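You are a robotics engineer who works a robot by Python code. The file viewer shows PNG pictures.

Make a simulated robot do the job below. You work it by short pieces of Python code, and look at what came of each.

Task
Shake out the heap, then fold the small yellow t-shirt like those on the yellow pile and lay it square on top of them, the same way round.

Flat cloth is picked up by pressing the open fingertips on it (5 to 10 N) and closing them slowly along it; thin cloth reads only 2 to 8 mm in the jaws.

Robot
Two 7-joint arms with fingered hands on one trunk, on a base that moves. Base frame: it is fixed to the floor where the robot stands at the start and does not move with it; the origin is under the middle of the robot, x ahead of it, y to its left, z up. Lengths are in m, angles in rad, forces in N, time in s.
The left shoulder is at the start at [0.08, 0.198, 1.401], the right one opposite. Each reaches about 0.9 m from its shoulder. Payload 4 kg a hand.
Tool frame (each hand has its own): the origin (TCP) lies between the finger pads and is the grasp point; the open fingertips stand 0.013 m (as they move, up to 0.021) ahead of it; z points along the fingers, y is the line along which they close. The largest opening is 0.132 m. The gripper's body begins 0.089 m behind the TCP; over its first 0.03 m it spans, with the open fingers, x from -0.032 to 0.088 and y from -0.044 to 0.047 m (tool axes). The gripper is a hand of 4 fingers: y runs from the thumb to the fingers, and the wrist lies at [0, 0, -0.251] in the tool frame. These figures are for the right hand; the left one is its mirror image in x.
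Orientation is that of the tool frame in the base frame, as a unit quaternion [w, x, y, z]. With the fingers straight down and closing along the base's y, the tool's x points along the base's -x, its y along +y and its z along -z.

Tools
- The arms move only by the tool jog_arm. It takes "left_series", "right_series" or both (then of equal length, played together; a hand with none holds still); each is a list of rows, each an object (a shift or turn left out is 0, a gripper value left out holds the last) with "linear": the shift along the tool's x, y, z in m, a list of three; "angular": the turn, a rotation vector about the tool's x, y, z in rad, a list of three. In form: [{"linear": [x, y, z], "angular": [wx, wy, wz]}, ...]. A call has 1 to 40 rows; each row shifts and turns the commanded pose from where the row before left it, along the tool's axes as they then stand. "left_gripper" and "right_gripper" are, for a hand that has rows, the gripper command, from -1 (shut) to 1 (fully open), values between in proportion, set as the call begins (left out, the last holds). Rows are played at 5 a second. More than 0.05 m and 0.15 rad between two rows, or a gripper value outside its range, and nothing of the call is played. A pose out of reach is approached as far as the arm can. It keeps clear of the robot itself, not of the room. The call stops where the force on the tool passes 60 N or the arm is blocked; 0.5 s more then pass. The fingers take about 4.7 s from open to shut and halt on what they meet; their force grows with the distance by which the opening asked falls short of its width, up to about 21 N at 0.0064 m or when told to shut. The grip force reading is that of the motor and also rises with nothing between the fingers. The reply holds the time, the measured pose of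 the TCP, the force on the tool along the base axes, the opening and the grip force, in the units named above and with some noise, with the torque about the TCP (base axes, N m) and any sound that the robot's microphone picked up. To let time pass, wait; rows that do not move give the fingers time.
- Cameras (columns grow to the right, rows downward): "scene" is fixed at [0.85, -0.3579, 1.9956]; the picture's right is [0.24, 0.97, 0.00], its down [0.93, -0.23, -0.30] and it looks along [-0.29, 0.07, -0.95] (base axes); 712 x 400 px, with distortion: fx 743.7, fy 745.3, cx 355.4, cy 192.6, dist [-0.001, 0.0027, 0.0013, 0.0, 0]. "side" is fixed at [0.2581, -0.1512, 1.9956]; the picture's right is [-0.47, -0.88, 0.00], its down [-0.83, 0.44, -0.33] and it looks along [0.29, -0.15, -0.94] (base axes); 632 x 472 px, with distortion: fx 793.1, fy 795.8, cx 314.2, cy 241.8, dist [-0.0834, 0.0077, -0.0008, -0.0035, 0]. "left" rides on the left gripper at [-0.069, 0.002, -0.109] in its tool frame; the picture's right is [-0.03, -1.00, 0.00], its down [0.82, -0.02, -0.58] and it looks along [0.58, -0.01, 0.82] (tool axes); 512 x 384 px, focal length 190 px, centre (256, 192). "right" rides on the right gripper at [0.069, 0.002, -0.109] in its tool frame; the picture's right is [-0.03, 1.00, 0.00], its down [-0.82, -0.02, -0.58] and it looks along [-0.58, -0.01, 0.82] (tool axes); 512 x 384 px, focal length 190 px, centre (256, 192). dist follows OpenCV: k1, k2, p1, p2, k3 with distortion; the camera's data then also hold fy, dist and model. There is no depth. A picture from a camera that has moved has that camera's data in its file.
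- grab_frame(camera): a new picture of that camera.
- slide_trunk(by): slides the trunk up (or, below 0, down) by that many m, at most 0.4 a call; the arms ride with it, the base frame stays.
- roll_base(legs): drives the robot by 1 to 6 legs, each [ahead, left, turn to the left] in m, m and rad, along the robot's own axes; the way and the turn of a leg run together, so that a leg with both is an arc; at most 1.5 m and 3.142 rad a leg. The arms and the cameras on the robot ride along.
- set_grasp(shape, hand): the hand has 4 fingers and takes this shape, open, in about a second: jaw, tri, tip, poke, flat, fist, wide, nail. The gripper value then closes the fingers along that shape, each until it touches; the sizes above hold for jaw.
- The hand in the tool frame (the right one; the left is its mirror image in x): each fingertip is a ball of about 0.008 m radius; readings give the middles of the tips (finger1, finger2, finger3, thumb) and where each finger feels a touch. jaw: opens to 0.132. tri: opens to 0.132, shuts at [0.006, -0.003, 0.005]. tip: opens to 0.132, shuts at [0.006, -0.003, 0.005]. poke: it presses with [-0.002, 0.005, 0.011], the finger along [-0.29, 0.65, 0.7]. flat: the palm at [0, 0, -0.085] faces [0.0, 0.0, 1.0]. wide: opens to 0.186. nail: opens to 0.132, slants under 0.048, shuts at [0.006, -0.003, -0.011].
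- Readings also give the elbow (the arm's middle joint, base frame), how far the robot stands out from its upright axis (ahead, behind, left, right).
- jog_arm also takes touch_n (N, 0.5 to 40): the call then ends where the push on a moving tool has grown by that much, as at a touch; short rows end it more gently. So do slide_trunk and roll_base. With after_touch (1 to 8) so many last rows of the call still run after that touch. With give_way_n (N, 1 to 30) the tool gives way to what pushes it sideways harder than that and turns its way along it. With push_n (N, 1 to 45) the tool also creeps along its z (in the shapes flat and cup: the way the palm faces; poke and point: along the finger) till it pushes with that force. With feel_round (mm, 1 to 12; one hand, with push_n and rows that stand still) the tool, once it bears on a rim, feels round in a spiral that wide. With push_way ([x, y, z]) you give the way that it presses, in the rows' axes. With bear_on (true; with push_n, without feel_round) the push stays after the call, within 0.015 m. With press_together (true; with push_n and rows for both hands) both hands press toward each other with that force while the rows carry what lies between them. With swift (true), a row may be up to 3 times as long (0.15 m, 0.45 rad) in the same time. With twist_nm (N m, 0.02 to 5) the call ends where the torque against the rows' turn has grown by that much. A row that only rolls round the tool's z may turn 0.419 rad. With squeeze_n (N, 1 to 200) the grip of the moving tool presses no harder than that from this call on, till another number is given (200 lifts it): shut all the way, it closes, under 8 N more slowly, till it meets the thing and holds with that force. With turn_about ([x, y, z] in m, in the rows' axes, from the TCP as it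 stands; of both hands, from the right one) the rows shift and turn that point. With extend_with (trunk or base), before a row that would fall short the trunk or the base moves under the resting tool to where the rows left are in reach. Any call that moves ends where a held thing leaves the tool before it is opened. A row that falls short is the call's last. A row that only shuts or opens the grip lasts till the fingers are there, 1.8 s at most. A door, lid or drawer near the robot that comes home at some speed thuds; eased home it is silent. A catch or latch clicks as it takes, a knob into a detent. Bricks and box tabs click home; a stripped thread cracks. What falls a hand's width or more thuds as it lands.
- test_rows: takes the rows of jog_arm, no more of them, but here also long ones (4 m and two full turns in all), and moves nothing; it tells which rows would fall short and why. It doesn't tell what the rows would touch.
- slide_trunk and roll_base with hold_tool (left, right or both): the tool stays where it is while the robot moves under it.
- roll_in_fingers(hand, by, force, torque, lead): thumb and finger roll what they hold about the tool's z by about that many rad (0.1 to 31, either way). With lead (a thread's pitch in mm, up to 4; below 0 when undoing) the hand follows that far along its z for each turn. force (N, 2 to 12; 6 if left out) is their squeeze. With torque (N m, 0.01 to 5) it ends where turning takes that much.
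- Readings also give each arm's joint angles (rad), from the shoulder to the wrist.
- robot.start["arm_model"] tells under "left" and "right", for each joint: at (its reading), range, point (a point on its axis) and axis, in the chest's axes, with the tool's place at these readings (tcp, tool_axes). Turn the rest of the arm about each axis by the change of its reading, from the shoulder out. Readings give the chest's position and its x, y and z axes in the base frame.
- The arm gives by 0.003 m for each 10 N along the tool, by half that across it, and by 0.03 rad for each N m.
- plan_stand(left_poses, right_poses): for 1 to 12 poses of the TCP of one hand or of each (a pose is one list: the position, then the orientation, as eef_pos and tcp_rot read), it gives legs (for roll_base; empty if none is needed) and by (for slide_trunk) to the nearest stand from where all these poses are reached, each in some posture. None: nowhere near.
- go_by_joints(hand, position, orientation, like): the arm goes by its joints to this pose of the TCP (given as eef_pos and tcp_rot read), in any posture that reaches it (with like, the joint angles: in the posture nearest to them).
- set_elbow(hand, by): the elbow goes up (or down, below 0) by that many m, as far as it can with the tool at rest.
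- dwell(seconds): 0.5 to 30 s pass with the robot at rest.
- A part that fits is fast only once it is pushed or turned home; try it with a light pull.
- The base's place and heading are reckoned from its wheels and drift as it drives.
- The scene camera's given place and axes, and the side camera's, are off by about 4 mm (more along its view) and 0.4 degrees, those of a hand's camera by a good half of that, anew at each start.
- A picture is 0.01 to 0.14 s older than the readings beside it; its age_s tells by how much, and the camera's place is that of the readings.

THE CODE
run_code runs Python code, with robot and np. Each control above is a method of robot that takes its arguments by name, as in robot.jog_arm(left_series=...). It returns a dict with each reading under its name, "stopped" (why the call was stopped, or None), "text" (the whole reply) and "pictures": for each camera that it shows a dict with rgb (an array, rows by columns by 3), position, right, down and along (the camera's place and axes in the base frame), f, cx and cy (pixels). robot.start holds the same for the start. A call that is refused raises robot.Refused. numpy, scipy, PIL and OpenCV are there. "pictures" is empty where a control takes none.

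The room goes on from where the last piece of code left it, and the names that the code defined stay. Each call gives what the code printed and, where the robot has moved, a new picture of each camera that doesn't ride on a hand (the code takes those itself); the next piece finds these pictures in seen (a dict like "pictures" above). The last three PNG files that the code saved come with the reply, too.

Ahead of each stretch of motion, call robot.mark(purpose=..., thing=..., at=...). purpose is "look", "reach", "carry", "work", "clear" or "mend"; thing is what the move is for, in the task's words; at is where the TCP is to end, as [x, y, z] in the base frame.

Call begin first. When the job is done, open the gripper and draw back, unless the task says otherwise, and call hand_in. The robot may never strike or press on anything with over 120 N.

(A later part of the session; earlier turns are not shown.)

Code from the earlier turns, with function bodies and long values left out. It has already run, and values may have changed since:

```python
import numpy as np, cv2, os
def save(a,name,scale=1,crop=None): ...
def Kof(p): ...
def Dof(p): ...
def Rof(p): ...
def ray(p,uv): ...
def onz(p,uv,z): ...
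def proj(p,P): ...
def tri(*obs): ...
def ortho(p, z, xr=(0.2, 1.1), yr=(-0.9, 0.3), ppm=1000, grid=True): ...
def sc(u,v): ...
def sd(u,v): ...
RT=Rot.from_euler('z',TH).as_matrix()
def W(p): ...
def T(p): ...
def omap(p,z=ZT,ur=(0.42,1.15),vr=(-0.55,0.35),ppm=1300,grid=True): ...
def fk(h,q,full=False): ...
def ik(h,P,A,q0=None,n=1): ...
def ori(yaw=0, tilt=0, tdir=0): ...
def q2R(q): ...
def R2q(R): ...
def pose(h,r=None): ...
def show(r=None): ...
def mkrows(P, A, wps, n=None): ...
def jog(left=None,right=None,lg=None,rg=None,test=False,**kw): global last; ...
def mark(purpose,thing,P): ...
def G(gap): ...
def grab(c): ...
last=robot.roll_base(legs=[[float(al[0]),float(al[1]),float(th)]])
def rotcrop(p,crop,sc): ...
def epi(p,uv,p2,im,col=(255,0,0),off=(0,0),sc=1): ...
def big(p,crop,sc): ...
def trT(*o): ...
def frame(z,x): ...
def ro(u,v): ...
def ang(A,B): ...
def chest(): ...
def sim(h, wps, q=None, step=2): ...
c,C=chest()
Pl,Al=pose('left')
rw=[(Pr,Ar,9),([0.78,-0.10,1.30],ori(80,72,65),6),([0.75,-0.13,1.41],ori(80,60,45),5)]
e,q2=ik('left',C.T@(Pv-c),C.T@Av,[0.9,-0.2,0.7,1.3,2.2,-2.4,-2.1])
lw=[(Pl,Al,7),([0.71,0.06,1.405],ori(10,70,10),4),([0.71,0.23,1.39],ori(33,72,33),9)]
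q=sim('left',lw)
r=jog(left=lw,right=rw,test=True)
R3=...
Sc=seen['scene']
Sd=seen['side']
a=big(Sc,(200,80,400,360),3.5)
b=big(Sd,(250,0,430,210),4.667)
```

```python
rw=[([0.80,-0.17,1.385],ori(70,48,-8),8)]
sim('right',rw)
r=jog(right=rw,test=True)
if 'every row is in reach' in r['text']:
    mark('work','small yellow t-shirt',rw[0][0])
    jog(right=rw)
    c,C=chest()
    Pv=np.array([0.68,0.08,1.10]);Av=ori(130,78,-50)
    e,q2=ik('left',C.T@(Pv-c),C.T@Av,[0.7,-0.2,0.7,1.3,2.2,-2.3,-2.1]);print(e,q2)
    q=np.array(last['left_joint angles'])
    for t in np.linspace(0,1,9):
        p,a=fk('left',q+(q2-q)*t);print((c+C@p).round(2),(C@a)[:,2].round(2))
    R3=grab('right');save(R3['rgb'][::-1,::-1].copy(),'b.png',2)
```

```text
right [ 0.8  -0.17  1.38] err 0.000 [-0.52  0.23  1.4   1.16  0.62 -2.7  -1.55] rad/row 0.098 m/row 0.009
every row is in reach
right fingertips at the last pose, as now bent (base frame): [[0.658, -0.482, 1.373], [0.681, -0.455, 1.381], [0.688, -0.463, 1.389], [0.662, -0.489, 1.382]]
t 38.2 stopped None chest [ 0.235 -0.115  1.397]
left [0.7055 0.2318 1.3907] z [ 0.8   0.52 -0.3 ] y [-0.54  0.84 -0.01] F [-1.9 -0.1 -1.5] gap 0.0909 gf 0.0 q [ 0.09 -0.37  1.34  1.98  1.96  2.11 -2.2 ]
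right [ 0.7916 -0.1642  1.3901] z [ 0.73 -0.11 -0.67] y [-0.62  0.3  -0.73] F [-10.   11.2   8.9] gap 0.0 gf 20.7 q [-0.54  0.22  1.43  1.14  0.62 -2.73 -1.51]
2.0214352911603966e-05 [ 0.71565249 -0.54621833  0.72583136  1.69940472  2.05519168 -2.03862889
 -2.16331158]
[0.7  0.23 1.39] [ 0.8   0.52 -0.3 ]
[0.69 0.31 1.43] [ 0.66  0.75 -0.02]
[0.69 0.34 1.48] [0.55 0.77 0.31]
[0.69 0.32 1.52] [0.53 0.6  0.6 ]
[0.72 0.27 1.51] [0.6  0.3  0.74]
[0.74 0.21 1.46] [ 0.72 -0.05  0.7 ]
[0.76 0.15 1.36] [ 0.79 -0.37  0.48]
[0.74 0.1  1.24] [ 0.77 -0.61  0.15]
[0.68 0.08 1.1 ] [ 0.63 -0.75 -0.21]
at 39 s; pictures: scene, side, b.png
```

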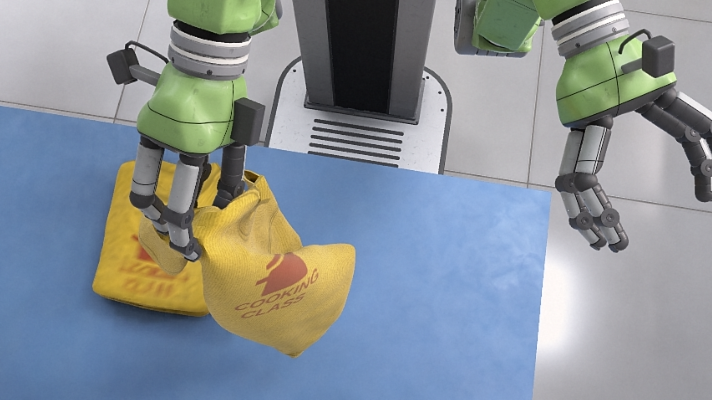

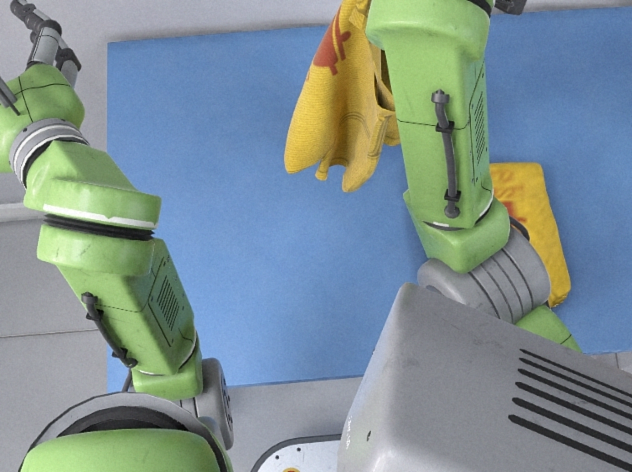

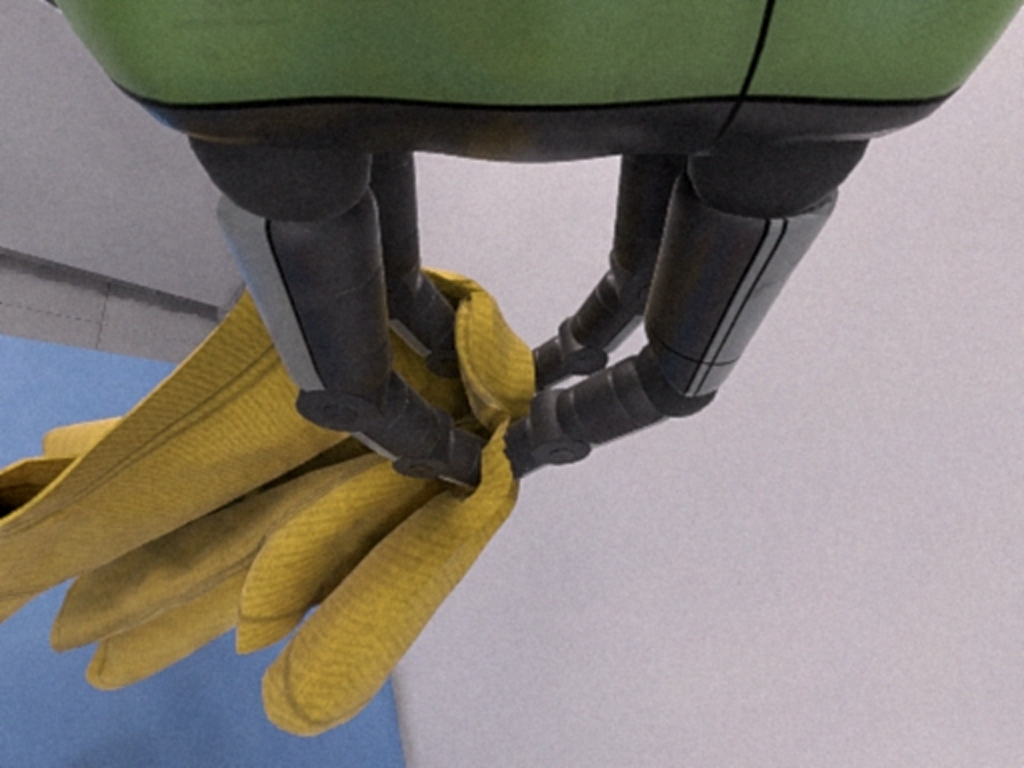

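```python
print(last['text'])
r=robot.grab_frame(camera='right');print(r['text']);R3=r['pictures']['right']
save(R3['rgb'][::-1,::-1].copy(),'b.png',2)
Sc=grab('scene');save(big(Sc,(100,100,400,380),3.5),'a.png')
```

```text
time: 38.2
left_eef_pos: [0.7399, -0.0629, 1.3907]
left_tcp_rot: [0.588, -0.072, 0.804, 0.047]
left_force: [-1.8, 0.7, -1.5]
left_torque: [0.02, -0.32, -0.02]
left_finger_gap: 0.0909
left_finger_force: 0.0
left_shape: jaw
left_fingertips: [[-0.0179, 0.0531, 0.0049], [0.0169, 0.0533, 0.005], [0.0184, -0.0527, 0.005], [-0.0178, -0.0532, 0.006]]
left_joint angles: [0.093, -0.372, 1.339, 1.983, 1.965, 2.11, -2.199]
left_elbow: [0.414, -0.081, 1.175]
right_eef_pos: [0.6641, -0.461, 1.3901]
right_tcp_rot: [0.234, -0.36, 0.84, -0.332]
right_force: [-4.8, 14.2, 8.9]
right_torque: [0.28, 0.61, -0.43]
right_finger_gap: 0.0
right_finger_force: 20.7
right_shape: jaw
right_fingertips: [[0.0176, 0.0128, 0.0072], [-0.0188, 0.007, 0.0048], [-0.0178, -0.007, 0.0072], [0.0188, 0.0026, 0.001]]
right_joint angles: [-0.536, 0.225, 1.426, 1.145, 0.625, -2.73, -1.51]
right_elbow: [0.368, -0.389, 1.283]
right joints allow a turn about the tool's z of: [4.538, -1.571]
trunk travel left (down, up): [-0.806, 0.034]
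robot x, y, heading: [0.1715, -0.2035, -0.394]
stands out: [0.58, 0.28, 0.41, 0.28]
chest position: [0.1712, -0.1983, 1.3973]
chest axes: [[0.923, -0.3847, 0.0012], [0.3847, 0.923, -0.0039], [0.0004, 0.0041, 1.0]]
taken
at 42 s; pictures: b.png, a.png
```

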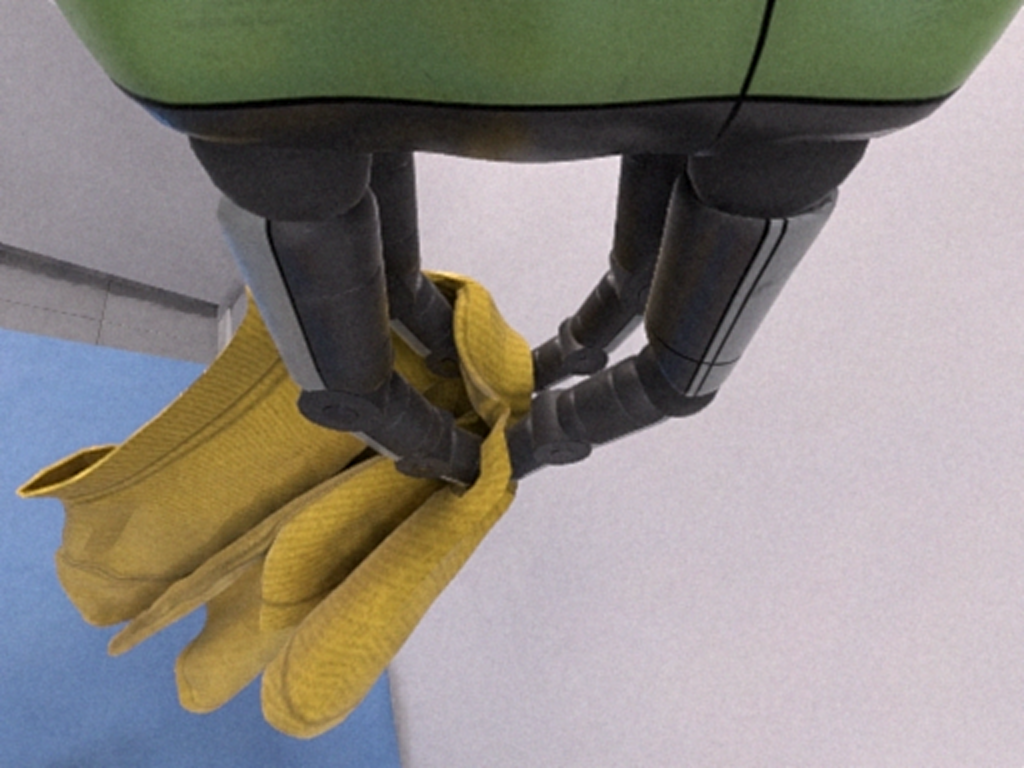

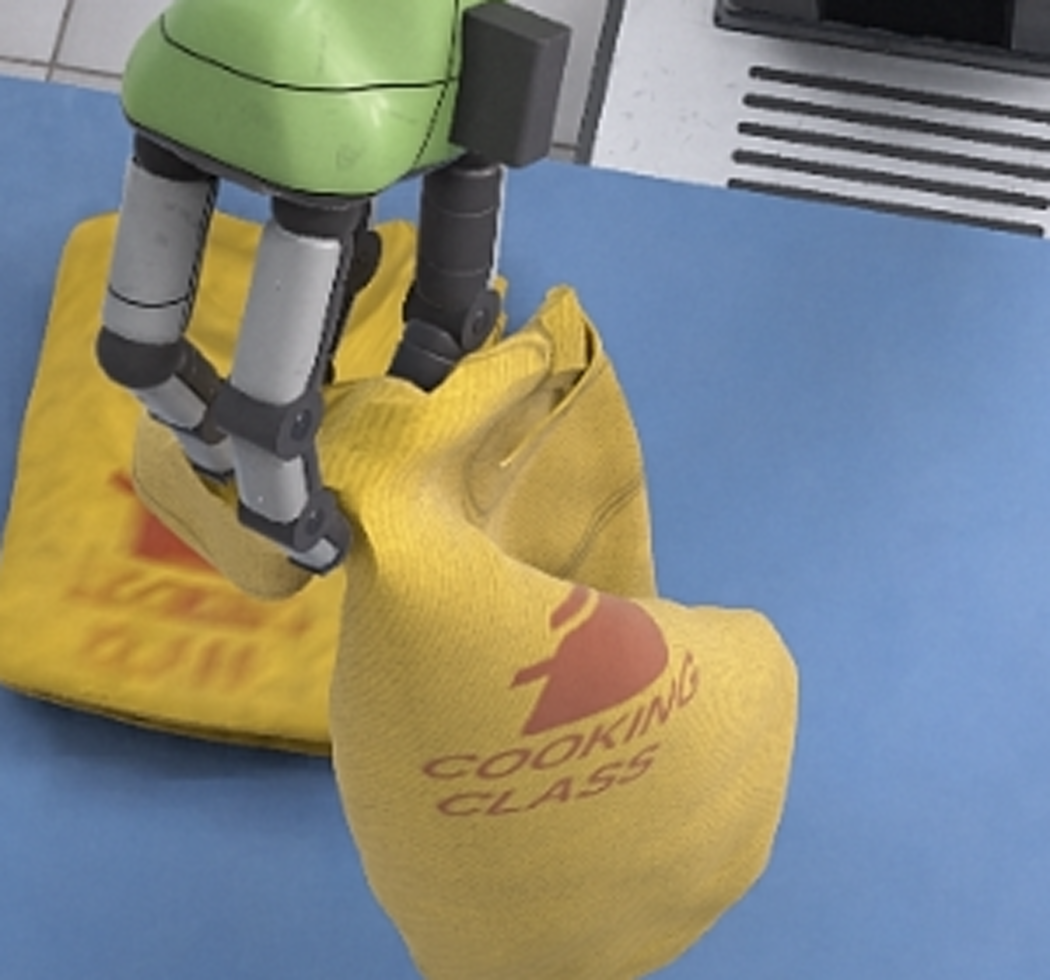

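```python
Pv=np.array([0.65,0.02,1.11]);Av=ori(133,80,-47)
e,q2=ik('left',C.T@(Pv-c),C.T@Av,[0.7,-0.2,0.7,1.3,2.2,-2.3,-2.1]);print(e,q2)
q=np.array(last['left_joint angles'])
for t in np.linspace(0,1,9):
    p,a=fk('left',q+(q2-q)*t);print((c+C@p).round(2),(C@a)[:,2].round(2))
mark('reach','small yellow t-shirt',Pv)
try:
    last=robot.go_by_joints(hand='left',position=[float(x) for x in W(Pv)],orientation=[float(x) for x in R2q(RT@Av)],like=[float(x) for x in q2]);show();print(last['right_fingertips'])
    L=grab('left');R3=grab('right');save(L['rgb'][::-1,::-1].copy(),'a.png',2);save(R3['rgb'][::-1,::-1].copy(),'b.png',2)
except robot.Refused as ex: print('refused',ex)
```

```text
3.9746890034132585e-05 [ 0.60153474 -0.76310785  0.66211259  1.9500506   1.9174696  -1.79398305
 -2.28333213]
[0.7  0.23 1.39] [ 0.8   0.52 -0.3 ]
[0.69 0.31 1.42] [ 0.66  0.75 -0.04]
[0.68 0.33 1.47] [0.56 0.78 0.27]
[0.68 0.31 1.5 ] [0.55 0.64 0.54]
[0.7  0.26 1.49] [0.62 0.37 0.69]
[0.72 0.19 1.45] [0.74 0.04 0.67]
[0.73 0.12 1.36] [ 0.83 -0.29  0.48]
[0.71 0.06 1.24] [ 0.82 -0.55  0.18]
[0.65 0.02 1.11] [ 0.67 -0.72 -0.17]
refused it found no way there; nothing moved
at 42 s; pictures: scene, side
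```

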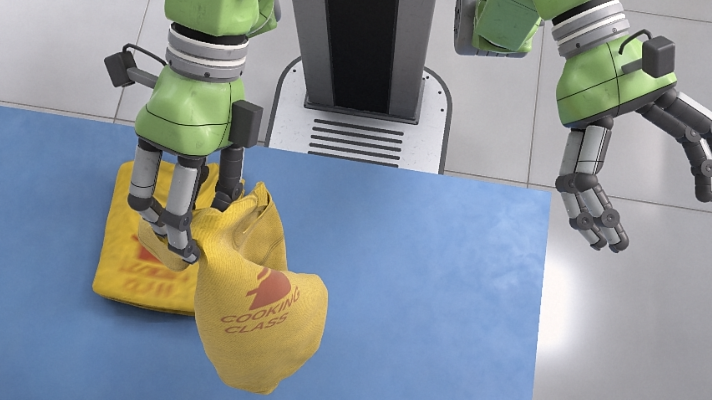

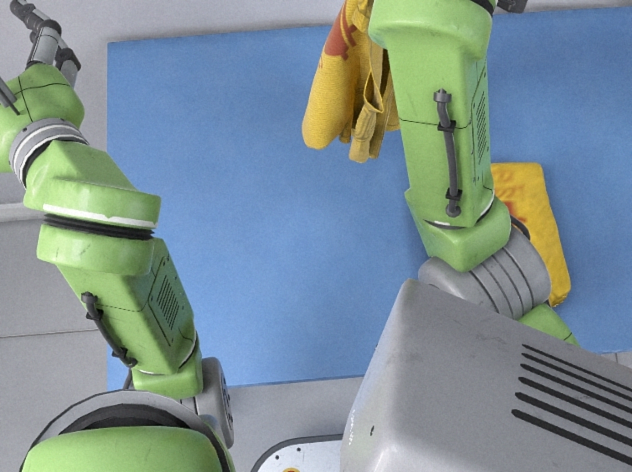

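```python
for Pv,Av in(([0.70,0.04,1.12],ori(128,80,-52)),([0.71,0.08,1.13],ori(122,80,-58)),([0.74,0.10,1.18],ori(130,85,-50))):
    Pv=np.array(Pv)
    e,q2=ik('left',C.T@(Pv-c),C.T@Av,[0.7,-0.2,0.7,1.3,2.2,-2.3,-2.1]);print(e,q2)
    mark('reach','small yellow t-shirt',Pv)
    try:
        last=robot.go_by_joints(hand='left',position=[float(x) for x in W(Pv)],orientation=[float(x) for x in R2q(RT@Av)],like=[float(x) for x in q2]);show();print(last['right_fingertips'])
        L=grab('left');R3=grab('right');save(L['rgb'][::-1,::-1].copy(),'a.png',2);save(R3['rgb'][::-1,::-1].copy(),'b.png',2);break
    except robot.Refused as ex: print('refused',ex)
```

```text
2.662774450240245e-05 [ 0.5653114  -0.53868103  0.72850939  1.72616419  1.97031226 -1.87871879
 -2.18699076]
t 47.9 stopped None chest [ 0.239 -0.12   1.396]
left [0.7    0.0402 1.1197] z [ 0.61 -0.77 -0.17] y [-0.79 -0.62  0.  ] F [-1.6 -0.3  0.2] gap 0.0909 gf 0.1 q [ 0.59 -0.55  0.74  1.72  2.   -1.9  -2.18]
right [ 0.7981 -0.1702  1.3858] z [ 0.74 -0.11 -0.67] y [-0.62  0.3  -0.73] F [-1.2 -0.6  1. ] gap 0.0 gf 21.2 q [-0.53  0.23  1.41  1.16  0.61 -2.72 -1.53]
[[0.0176, 0.0128, 0.0072], [-0.0188, 0.007, 0.0048], [-0.0178, -0.007, 0.0072], [0.0175, 0.002, 0.0017]]
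at 48 s; pictures: scene, side, a.png, b.png
```

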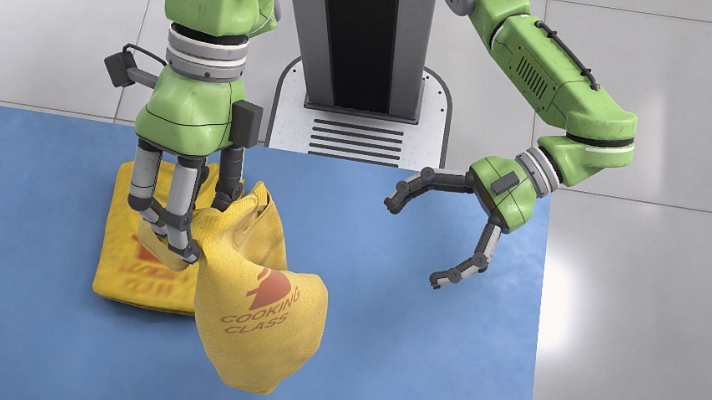

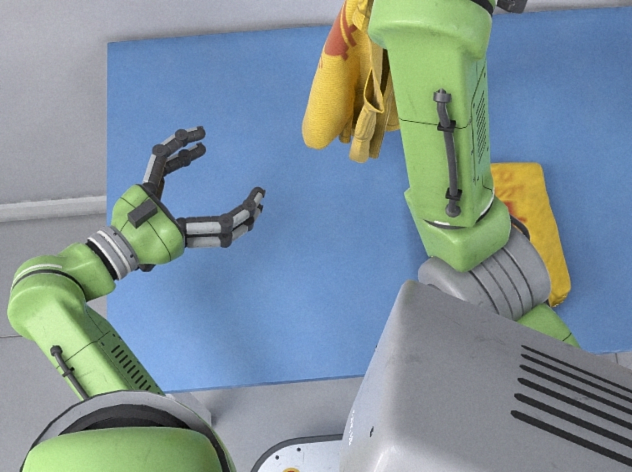

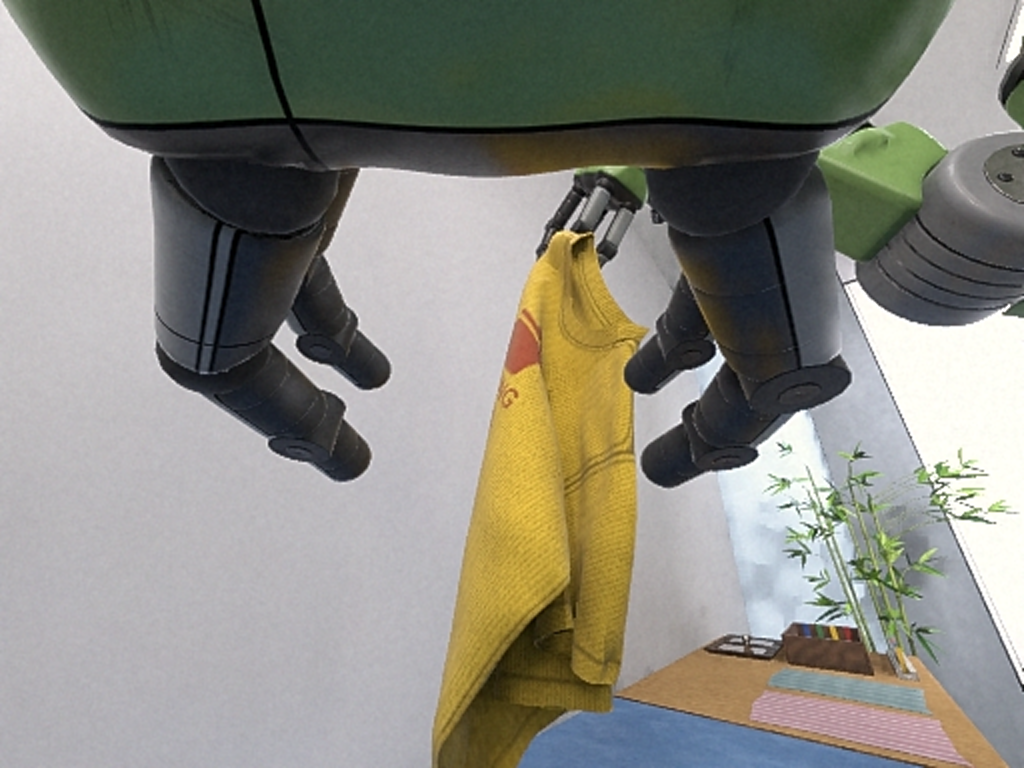

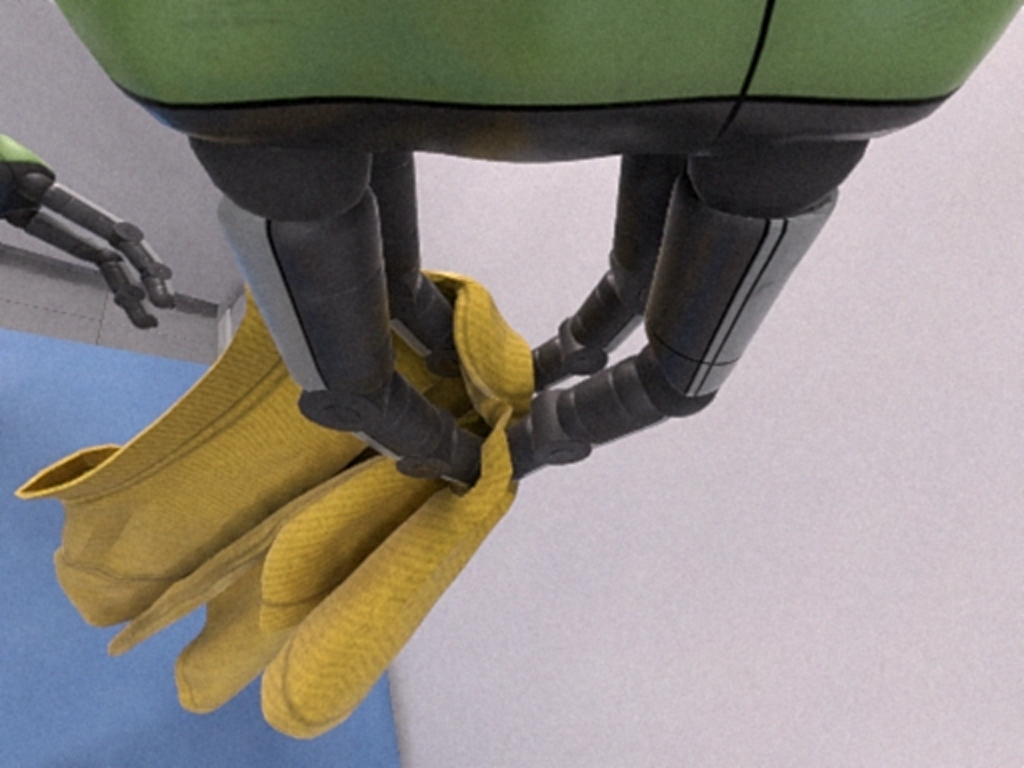

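```python
Sc=seen['scene'];Sd=seen['side']
a=big(Sd,(300,40,410,170),7);b=big(R3,(380,40,512,200),5.69)
for uv,col in((ro(632,452),(255,0,0)),(ro(647,330),(0,255,0)),(ro(612,684),(0,0,255)),(ro(570,485),(255,0,255))):
    epi(L,uv,Sd,a,col,(300,40),7);epi(L,uv,R3,b,col,(380,40),5.69)
save(np.hstack([a[:910],b[:910][::-1,::-1]]),'a.png')
print('collar tip',trT((L,ro(647,330)),(R3,ro(17,493))))
print('shoulder',trT((L,ro(632,452)),(R3,ro(57,560))))
```

```text
collar tip (array([ 0.703, -0.141,  1.247]), 0.0014)
shoulder (array([ 0.724, -0.136,  1.146]), 0.0022)
at 48 s; pictures: a.png
```

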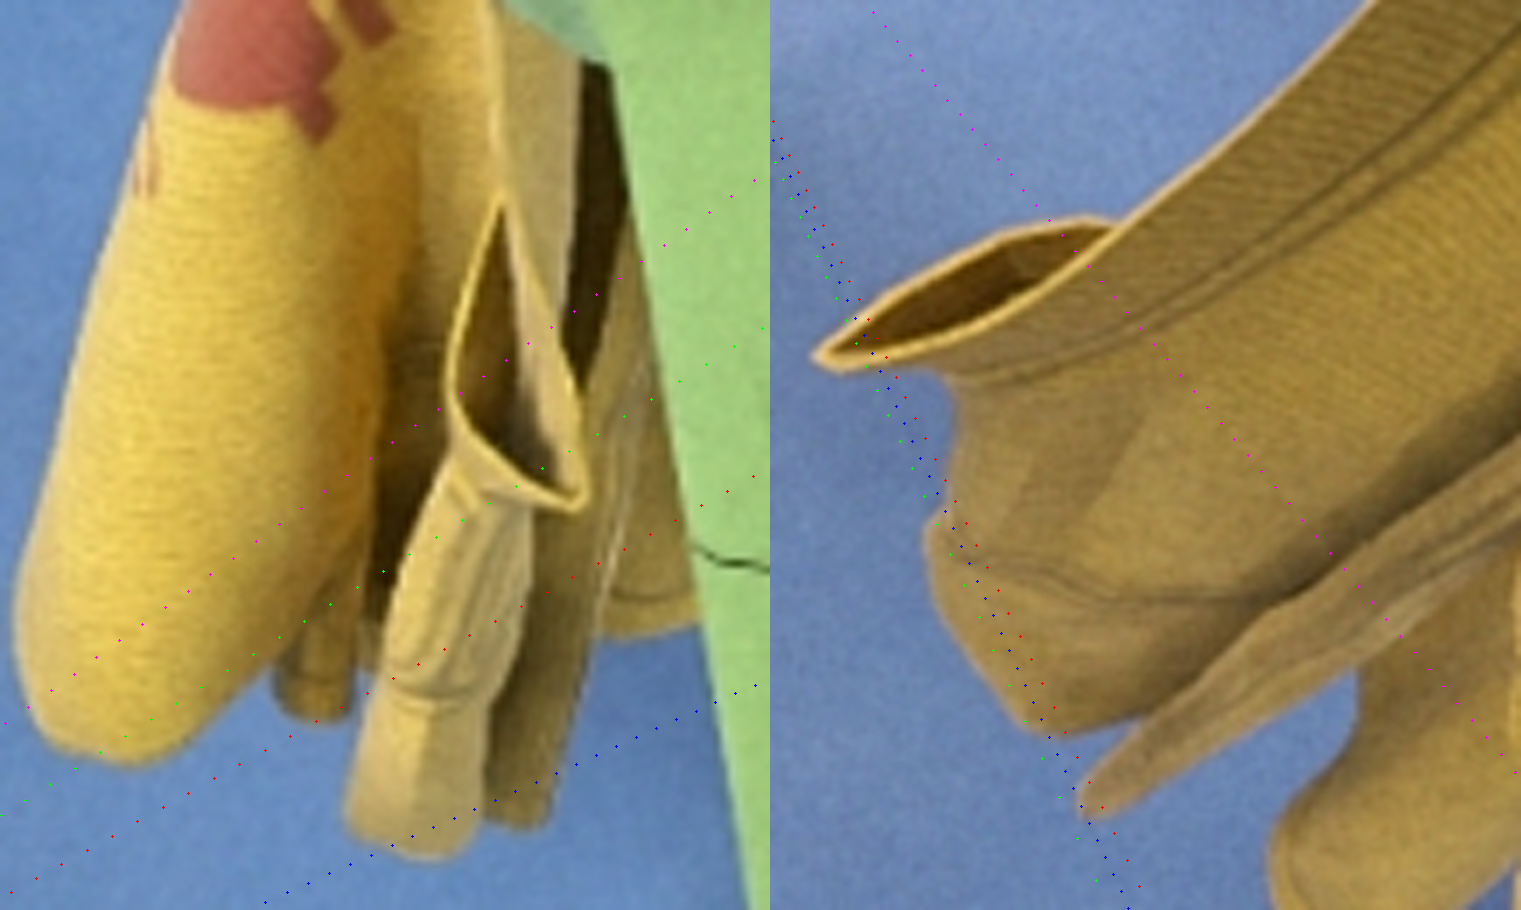

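```python
print('shoulder',trT((L,ro(632,452)),(Sd,(300+430/7,40+695/7))),trT((R3,ro(57,560)),(Sd,(300+440/7,40+695/7))))
print('neck pt',trT((R3,ro(62,500)),(Sd,(300+505/7,40+510/7))),'tip',trT((R3,ro(17,493)),(Sd,(300+575/7,40+505/7))))
print('armhole inner',trT((R3,(380+(741-(1250-770))/5.69,40+(910-598)/5.69)),(L,ro(570,485))))
for az in(-20,-30,-40):
    Ag=ori(180+az,85,az);Pg=np.array([0.742,-0.147,1.17])
    lw=[(Pg-0.08*Ag[:,2],Ag,7),(Pg,Ag,4)]
    sim('left',lw);jog(left=lw,test=True)
```

```text
shoulder (array([ 0.721, -0.129,  1.143]), 0.0031) (array([ 0.723, -0.133,  1.133]), 0.0003)
neck pt (array([ 0.713, -0.136,  1.221]), 0.002) tip (array([ 0.7  , -0.143,  1.245]), 0.0026)
armhole inner (array([ 0.778, -0.145,  1.127]), 0.0066)
left [ 0.67 -0.12  1.18] err 0.000 [-0.78 -0.72  0.4   2.33 -0.5  -0.79 -0.74] rad/row 0.080 m/row 0.025
left [ 0.74 -0.15  1.17] err 0.000 [-0.64 -0.49  0.46  2.09 -0.29 -0.75 -0.95] rad/row 0.000 m/row 0.020
left hand would fall short: row 4, 5, 6, 7 (row 4: the arm would meet the robot's body; short by 0.025 m and 0.087 rad; another posture of the arm reaches the last pose; with extend_with the robot looks for a place from which the rows are in reach)
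left fingertips at the last pose, as now bent (base frame): [[0.591, -0.467, 1.151], [0.593, -0.469, 1.187], [0.666, -0.392, 1.187], [0.664, -0.39, 1.151]]
left [ 0.67 -0.11  1.18] err 0.000 [-0.42 -0.98  0.73  2.16  0.4  -0.51 -1.7 ] rad/row 0.056 m/row 0.023
left [ 0.74 -0.15  1.17] err 0.000 [-0.46 -0.72  0.79  1.9   0.3  -0.58 -1.57] rad/row 0.000 m/row 0.020
every row is in reach
left fingertips at the last pose, as now bent (base frame): [[0.584, -0.46, 1.151], [0.586, -0.463, 1.187], [0.671, -0.4, 1.187], [0.67, -0.398, 1.152]]
left [ 0.68 -0.1   1.18] err 0.000 [-0.09 -0.89  0.72  2.12  1.22 -0.89 -2.22] rad/row 0.032 m/row 0.021
left [ 0.74 -0.15  1.17] err 0.000 [-0.28 -0.68  0.79  1.87  0.94 -0.76 -2.05] rad/row 0.000 m/row 0.020
every row is in reach
left fingertips at the last pose, as now bent (base frame): [[0.579, -0.453, 1.152], [0.58, -0.456, 1.187], [0.675, -0.408, 1.187], [0.674, -0.406, 1.151]]
at 49 s; pictures: scene, side
```

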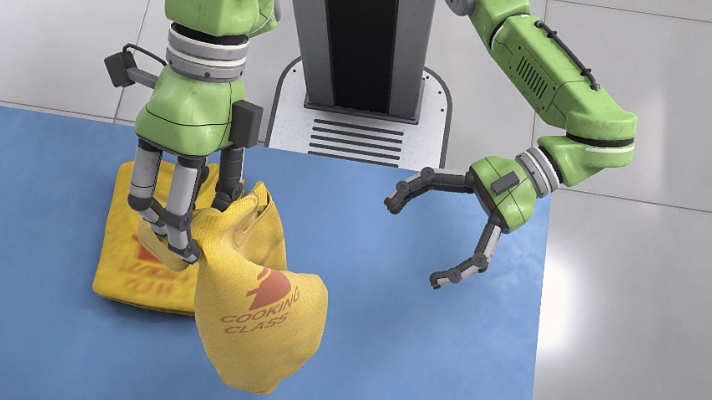

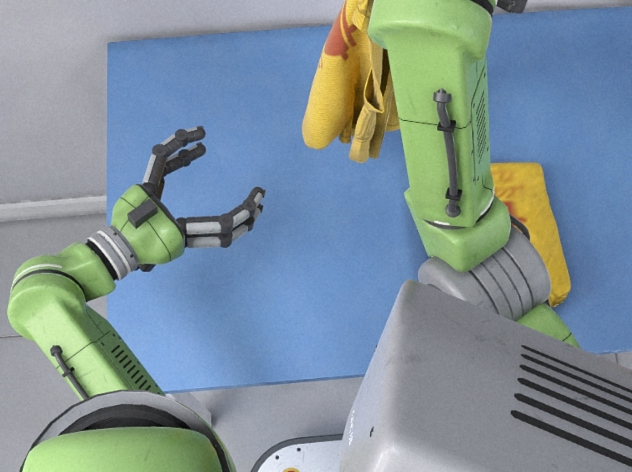

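```python
az=-33;Ag=ori(180+az,86,az);Pg=np.array([0.742,-0.141,1.153])
lw=[(Pg-0.06*Ag[:,2],Ag,8)]
r=jog(left=lw+[(Pg,Ag,4)],test=True)
if 'every row is in reach' in r['text']:
    mark('reach','small yellow t-shirt',Pg)
    jog(left=lw,lg=G(0.054))
    L=grab('left');R3=grab('right')
    b=rotcrop(L,(140,80,380,330),4);P,A=pose('left')
    for d in(0.04,0.06):
      for yy in(-0.035,0,0.035):
       for xx in(-0.018,0.018):
        u,v=proj(L,W(P+A@[xx,yy,d]))[0];cv2.circle(b,(int((511-u-140)*4),int((383-v-80)*4)),3,(255,0,0) if d==0.06 else (0,0,255),-1)
    save(b,'a.png');save(R3['rgb'][::-1,::-1].copy(),'b.png',2)
```

```text
every row is in reach
left fingertips at the last pose, as now bent (base frame): [[0.585, -0.453, 1.134], [0.586, -0.455, 1.17], [0.674, -0.396, 1.171], [0.673, -0.395, 1.135]]
t 50.6 stopped stopped in row 6 (right hand): the arm was blocked; the commanded pose is now the measured one chest [ 0.239 -0.12   1.397]
left [ 0.6973 -0.0286  1.1381] z [ 0.72 -0.68 -0.13] y [-0.68 -0.73 -0.01] F [-1.3 -0.9 -0.3] gap 0.0389 gf 14.0 q [ 0.3  -0.76  0.68  1.98  1.64 -1.35 -2.33]
right [ 0.7977 -0.1702  1.3857] z [ 0.74 -0.11 -0.67] y [-0.62  0.3  -0.73] F [ 0.2 -0.2  2. ] gap 0.0 gf 20.7 q [-0.53  0.23  1.41  1.16  0.62 -2.72 -1.53]
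at 51 s; hardest press of base, trunk or arm so far: 78 N; pictures: scene, side, a.png, b.png
```

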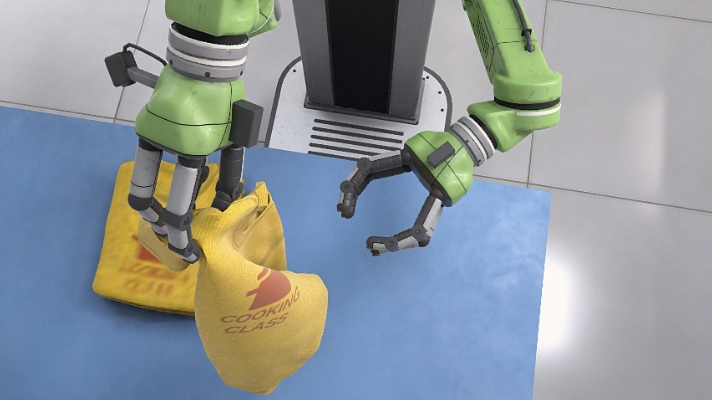

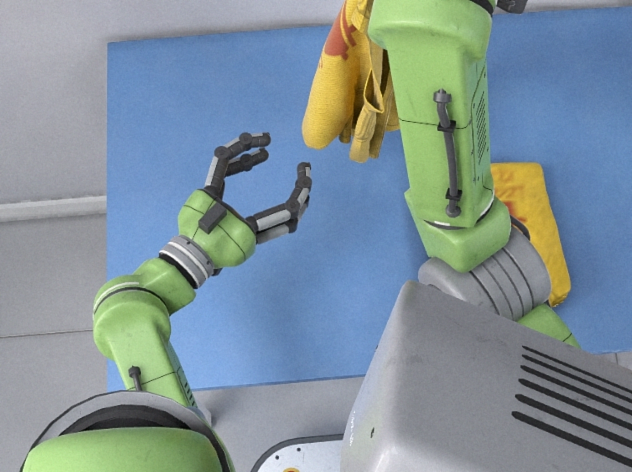

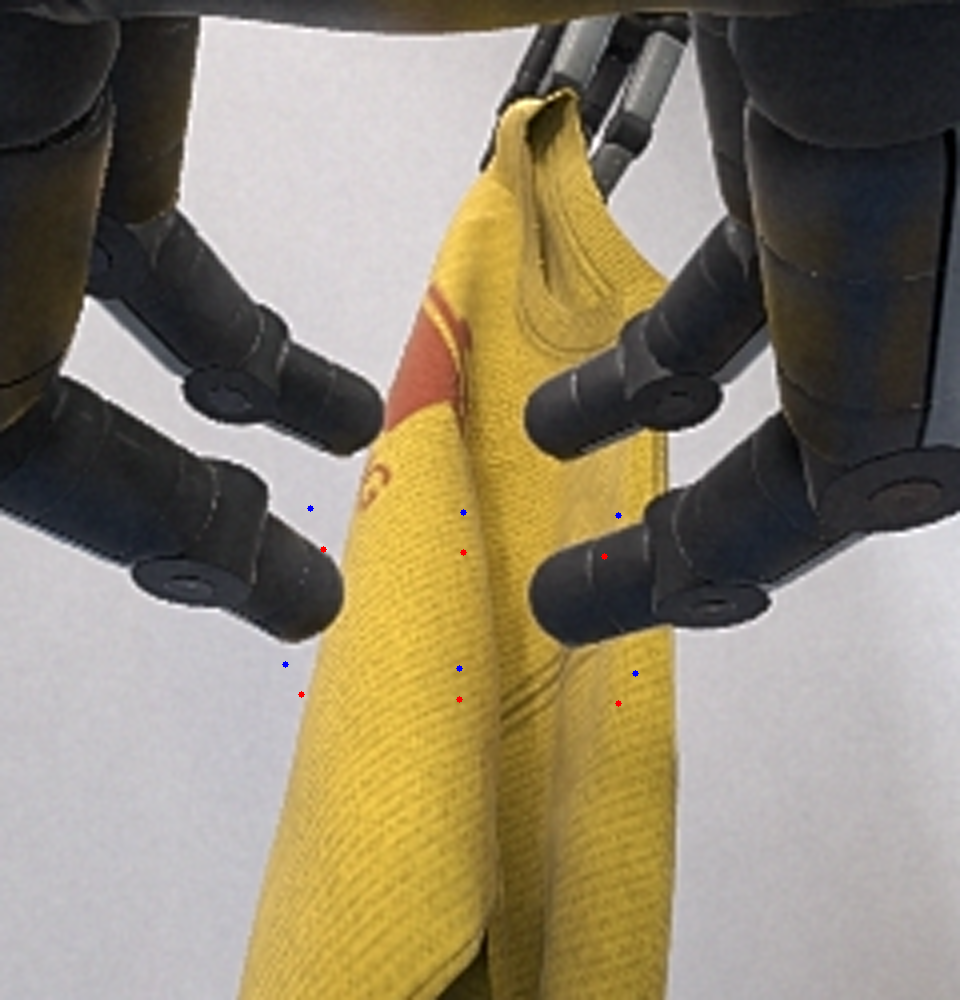

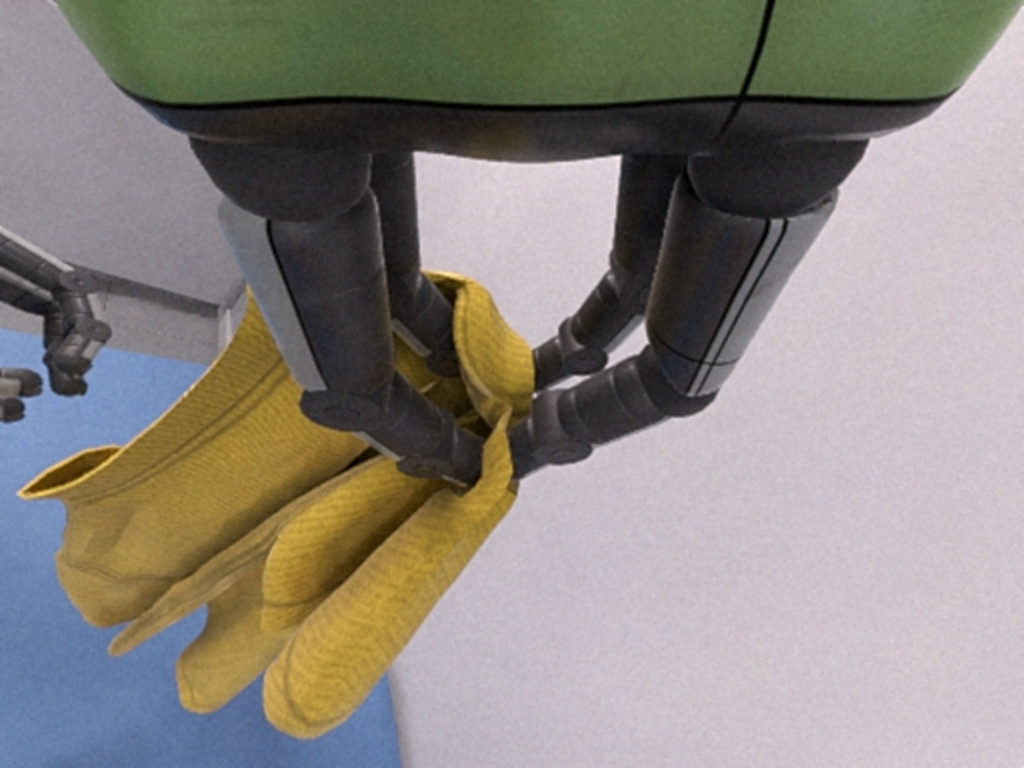

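```python
print(last['text'])
c,C=chest()
for h in('left','right'):
    P,A,pts=fk(h,last[h+'_joint angles'],True);print(h);print((c+pts@C.T).round(3))
L=grab('left');save(L['rgb'][::-1,::-1].copy(),'a.png',2)
```

```text
time: 50.6
left_eef_pos: [0.6304, -0.2993, 1.1381]
left_tcp_rot: [0.358, 0.629, -0.412, 0.554]
left_force: [-1.5, -0.3, -0.3]
left_torque: [0.11, -0.18, 0.51]
left_finger_gap: 0.0389
left_finger_force: 14.0
left_shape: jaw
left_fingertips: [[-0.018, 0.0216, 0.0031], [0.0182, 0.0224, 0.0031], [0.0181, -0.0219, 0.0036], [-0.018, -0.0255, 0.005]]
left_joint angles: [0.304, -0.757, 0.684, 1.979, 1.639, -1.353, -2.33]
left_elbow: [0.229, -0.044, 1.105]
right_eef_pos: [0.6674, -0.4689, 1.3857]
right_tcp_rot: [0.235, -0.362, 0.839, -0.332]
right_force: [0.1, -0.3, 2.0]
right_torque: [0.14, 0.26, -0.25]
right_finger_gap: 0.0
right_finger_force: 20.7
right_shape: jaw
right_fingertips: [[0.0176, 0.0128, 0.0072], [-0.0188, 0.007, 0.0048], [-0.0178, -0.007, 0.0072], [0.0175, 0.002, 0.0017]]
right_joint angles: [-0.531, 0.227, 1.407, 1.162, 0.616, -2.716, -1.531]
right_elbow: [0.37, -0.39, 1.28]
left joints allow a turn about the tool's z of: [0.698, 0.0]
the left upper arm leant on something, up to 80 N
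trunk travel left (down, up): [-0.806, 0.034]
robot x, y, heading: [0.1716, -0.2036, -0.394]
stands out: [0.59, 0.28, 0.32, 0.29]
chest position: [0.1726, -0.2041, 1.3969]
chest axes: [[0.923, -0.3847, -0.0013], [0.3847, 0.923, -0.0005], [0.0014, -0.0001, 1.0]]
hardest press of base, trunk or arm so far: 78 N
stops so far: 1
stopped in row 6 (right hand): the arm was blocked; the commanded pose is now the measured one
left
[[0.315 0.08  1.497]
 [0.315 0.08  1.397]
 [0.205 0.044 1.275]
 [0.228 0.051 1.105]
 [0.327 0.083 1.103]
 [0.513 0.143 1.171]
 [0.564 0.096 1.162]]
right
[[ 0.318 -0.315  1.497]
 [ 0.318 -0.315  1.397]
 [ 0.35  -0.296  1.234]
 [ 0.492 -0.212  1.28 ]
 [ 0.55  -0.177  1.36 ]
 [ 0.61  -0.141  1.555]
 [ 0.662 -0.148  1.508]]
at 54 s; hardest press of base, trunk or arm so far: 78 N; pictures: a.png
```

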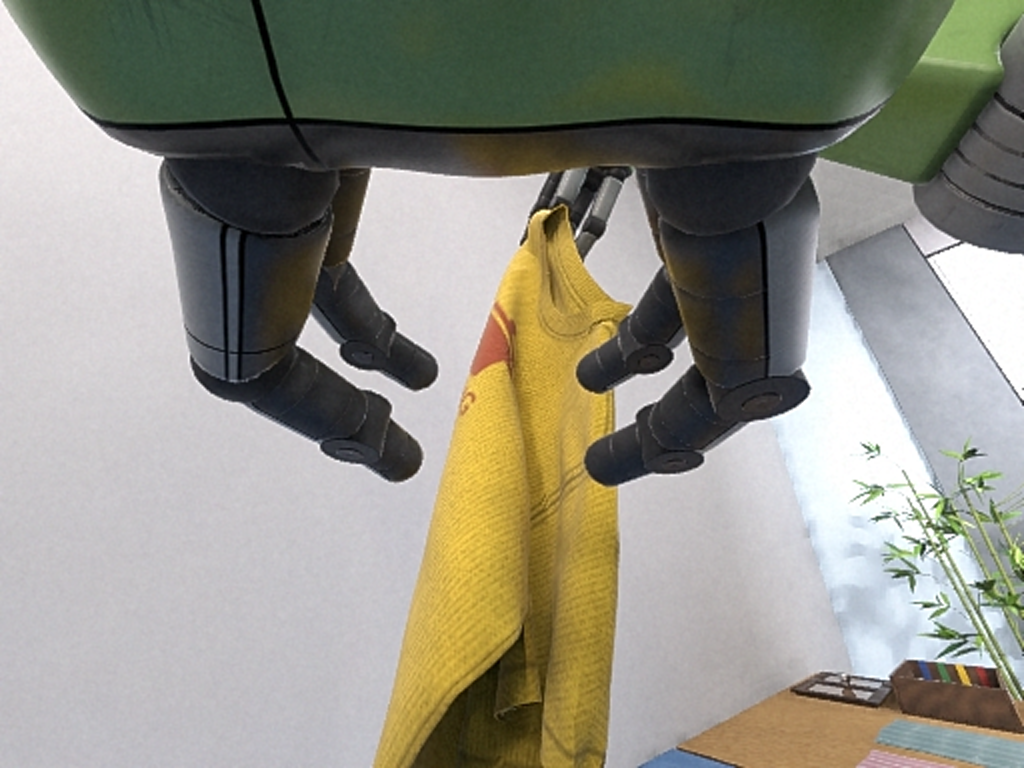

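```python
dR=np.array([0.11,0.055,0.0]);Pr,Ar=pose('right')
az=-35;Ag=ori(180+az,86,az);Pg=np.array([0.742,-0.141,1.153])+dR
rw=[(Pr+0.12*dR,Ar,2),(Pr+0.88*dR,Ar,6),(Pr+dR,Ar,2),(Pr+dR,Ar,4)]
Pl,Al=pose('left')
lw=[(Pl+[0.02,0.02,0.003],Al,3),(Pg-0.065*Ag[:,2],Ag,11)]
sim('left',lw+[(Pg,Ag,4)],step=1);sim('right',rw)
r=jog(left=lw,right=rw,test=True)
```

```text
left [ 0.72 -0.01  1.14] err 0.000 [ 0.35 -0.67  0.71  1.9   1.67 -1.42 -2.29] rad/row 0.000 m/row 0.009
left [ 0.8  -0.05  1.16] err 0.000 [ 0.05 -0.52  0.71  1.77  1.29 -0.93 -2.25] rad/row 0.014 m/row 0.008
left [ 0.85 -0.09  1.15] err 0.000 [-0.07 -0.35  0.7   1.59  1.16 -0.81 -2.22] rad/row 0.000 m/row 0.016
right [ 0.81 -0.16  1.39] err 0.000 [-0.52  0.29  1.34  1.15  0.59 -2.66 -1.56] rad/row 0.000 m/row 0.007
right [ 0.89 -0.12  1.39] err 0.000 [-0.5   0.63  1.01  0.97  0.39 -2.36 -1.72] rad/row 0.000 m/row 0.016
right [ 0.91 -0.12  1.39] err 0.000 [-0.5   0.68  0.96  0.94  0.36 -2.3  -1.74] rad/row 0.000 m/row 0.007
right [ 0.91 -0.12  1.39] err 0.000 [-0.5   0.68  0.96  0.94  0.36 -2.3  -1.74] rad/row 0.000 m/row 0.000
every row is in reach
left fingertips at the last pose, as now bent (base frame): [[0.688, -0.378, 1.14], [0.69, -0.38, 1.176], [0.748, -0.344, 1.175], [0.748, -0.341, 1.14]]
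right fingertips at the last pose, as now bent (base frame): [[0.779, -0.472, 1.368], [0.803, -0.447, 1.381], [0.811, -0.455, 1.39], [0.78, -0.475, 1.38]]
at 56 s; hardest press of base, trunk or arm so far: 78 N; pictures: scene, side
```

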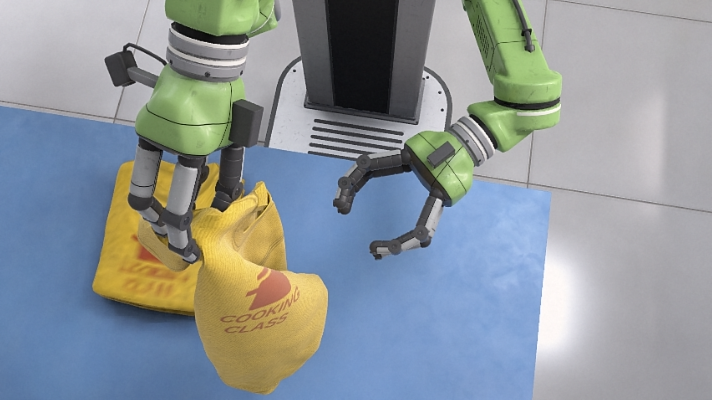

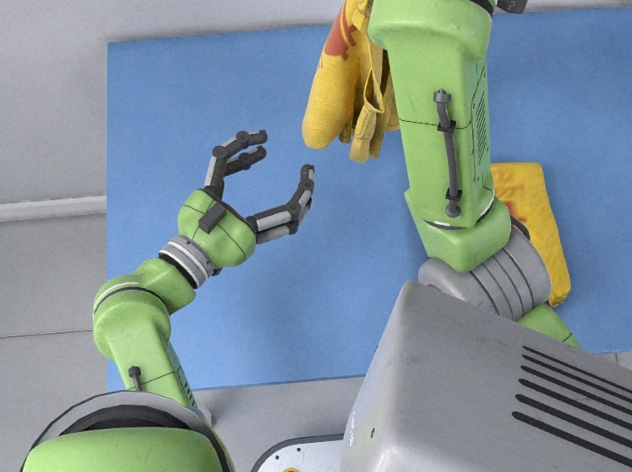

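```python
lw=[(Pl+[0.04,0.008,0.003],Al,5),(Pg-0.065*Ag[:,2],Ag,9)]
mark('mend','small yellow t-shirt',Pg)
def jog(left=None,right=None,lg=None,rg=None,test=False,**kw):
    global last
    a={}
    for h,w,g in(('left',left,lg),('right',right,rg)):
        if w is not None:
            a[h+'_series']=mkrows(*pose(h),w)
            if g is not None and not test:a[h+'_gripper']=float(g)
    if test:
        r=robot.test_rows(**a);print(r['text'].split('\n')[0]);return r
    last=robot.jog_arm(**a,**kw);show()
    for l in last['text'].split('\n'):
        if ':' not in l or 'sound' in l or 'touch' in l: print('  !',l)
    return last
jog(left=lw,right=rw,lg=G(0.054))
def lview():
    global L,R3
    L=grab('left');R3=grab('right')
    b=rotcrop(L,(140,80,380,330),4);P,A=pose('left')
    for d in(0.04,0.06):
      for yy in(-0.035,0,0.035):
       for xx in(-0.018,0.018):
        u,v=proj(L,W(P+A@[xx,yy,d]))[0];cv2.circle(b,(int((511-u-140)*4),int((383-v-80)*4)),3,(255,0,0) if d==0.06 else (0,0,255),-1)
    save(b,'a.png');save(R3['rgb'][::-1,::-1].copy(),'b.png',2)
lview()
```

```text
t 60.3 stopped None chest [ 0.239 -0.121  1.397]
left [ 0.7981 -0.048   1.1579] z [ 0.82 -0.57 -0.07] y [-0.57 -0.82  0.  ] F [-0.9 -0.9 -0.8] gap 0.0541 gf 0.0 q [ 0.06 -0.52  0.69  1.8   1.29 -0.93 -2.25]
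right [ 0.9078 -0.1173  1.3858] z [ 0.73 -0.11 -0.67] y [-0.62  0.3  -0.73] F [-1.1 -4.6  1.3] gap 0.0 gf 20.9 q [-0.51  0.66  1.01  0.89  0.34 -2.29 -1.75]
  ! the left upper arm leant on something, up to 51 N
at 60 s; hardest press of base, trunk or arm so far: 78 N; pictures: scene, side, a.png, b.png
```

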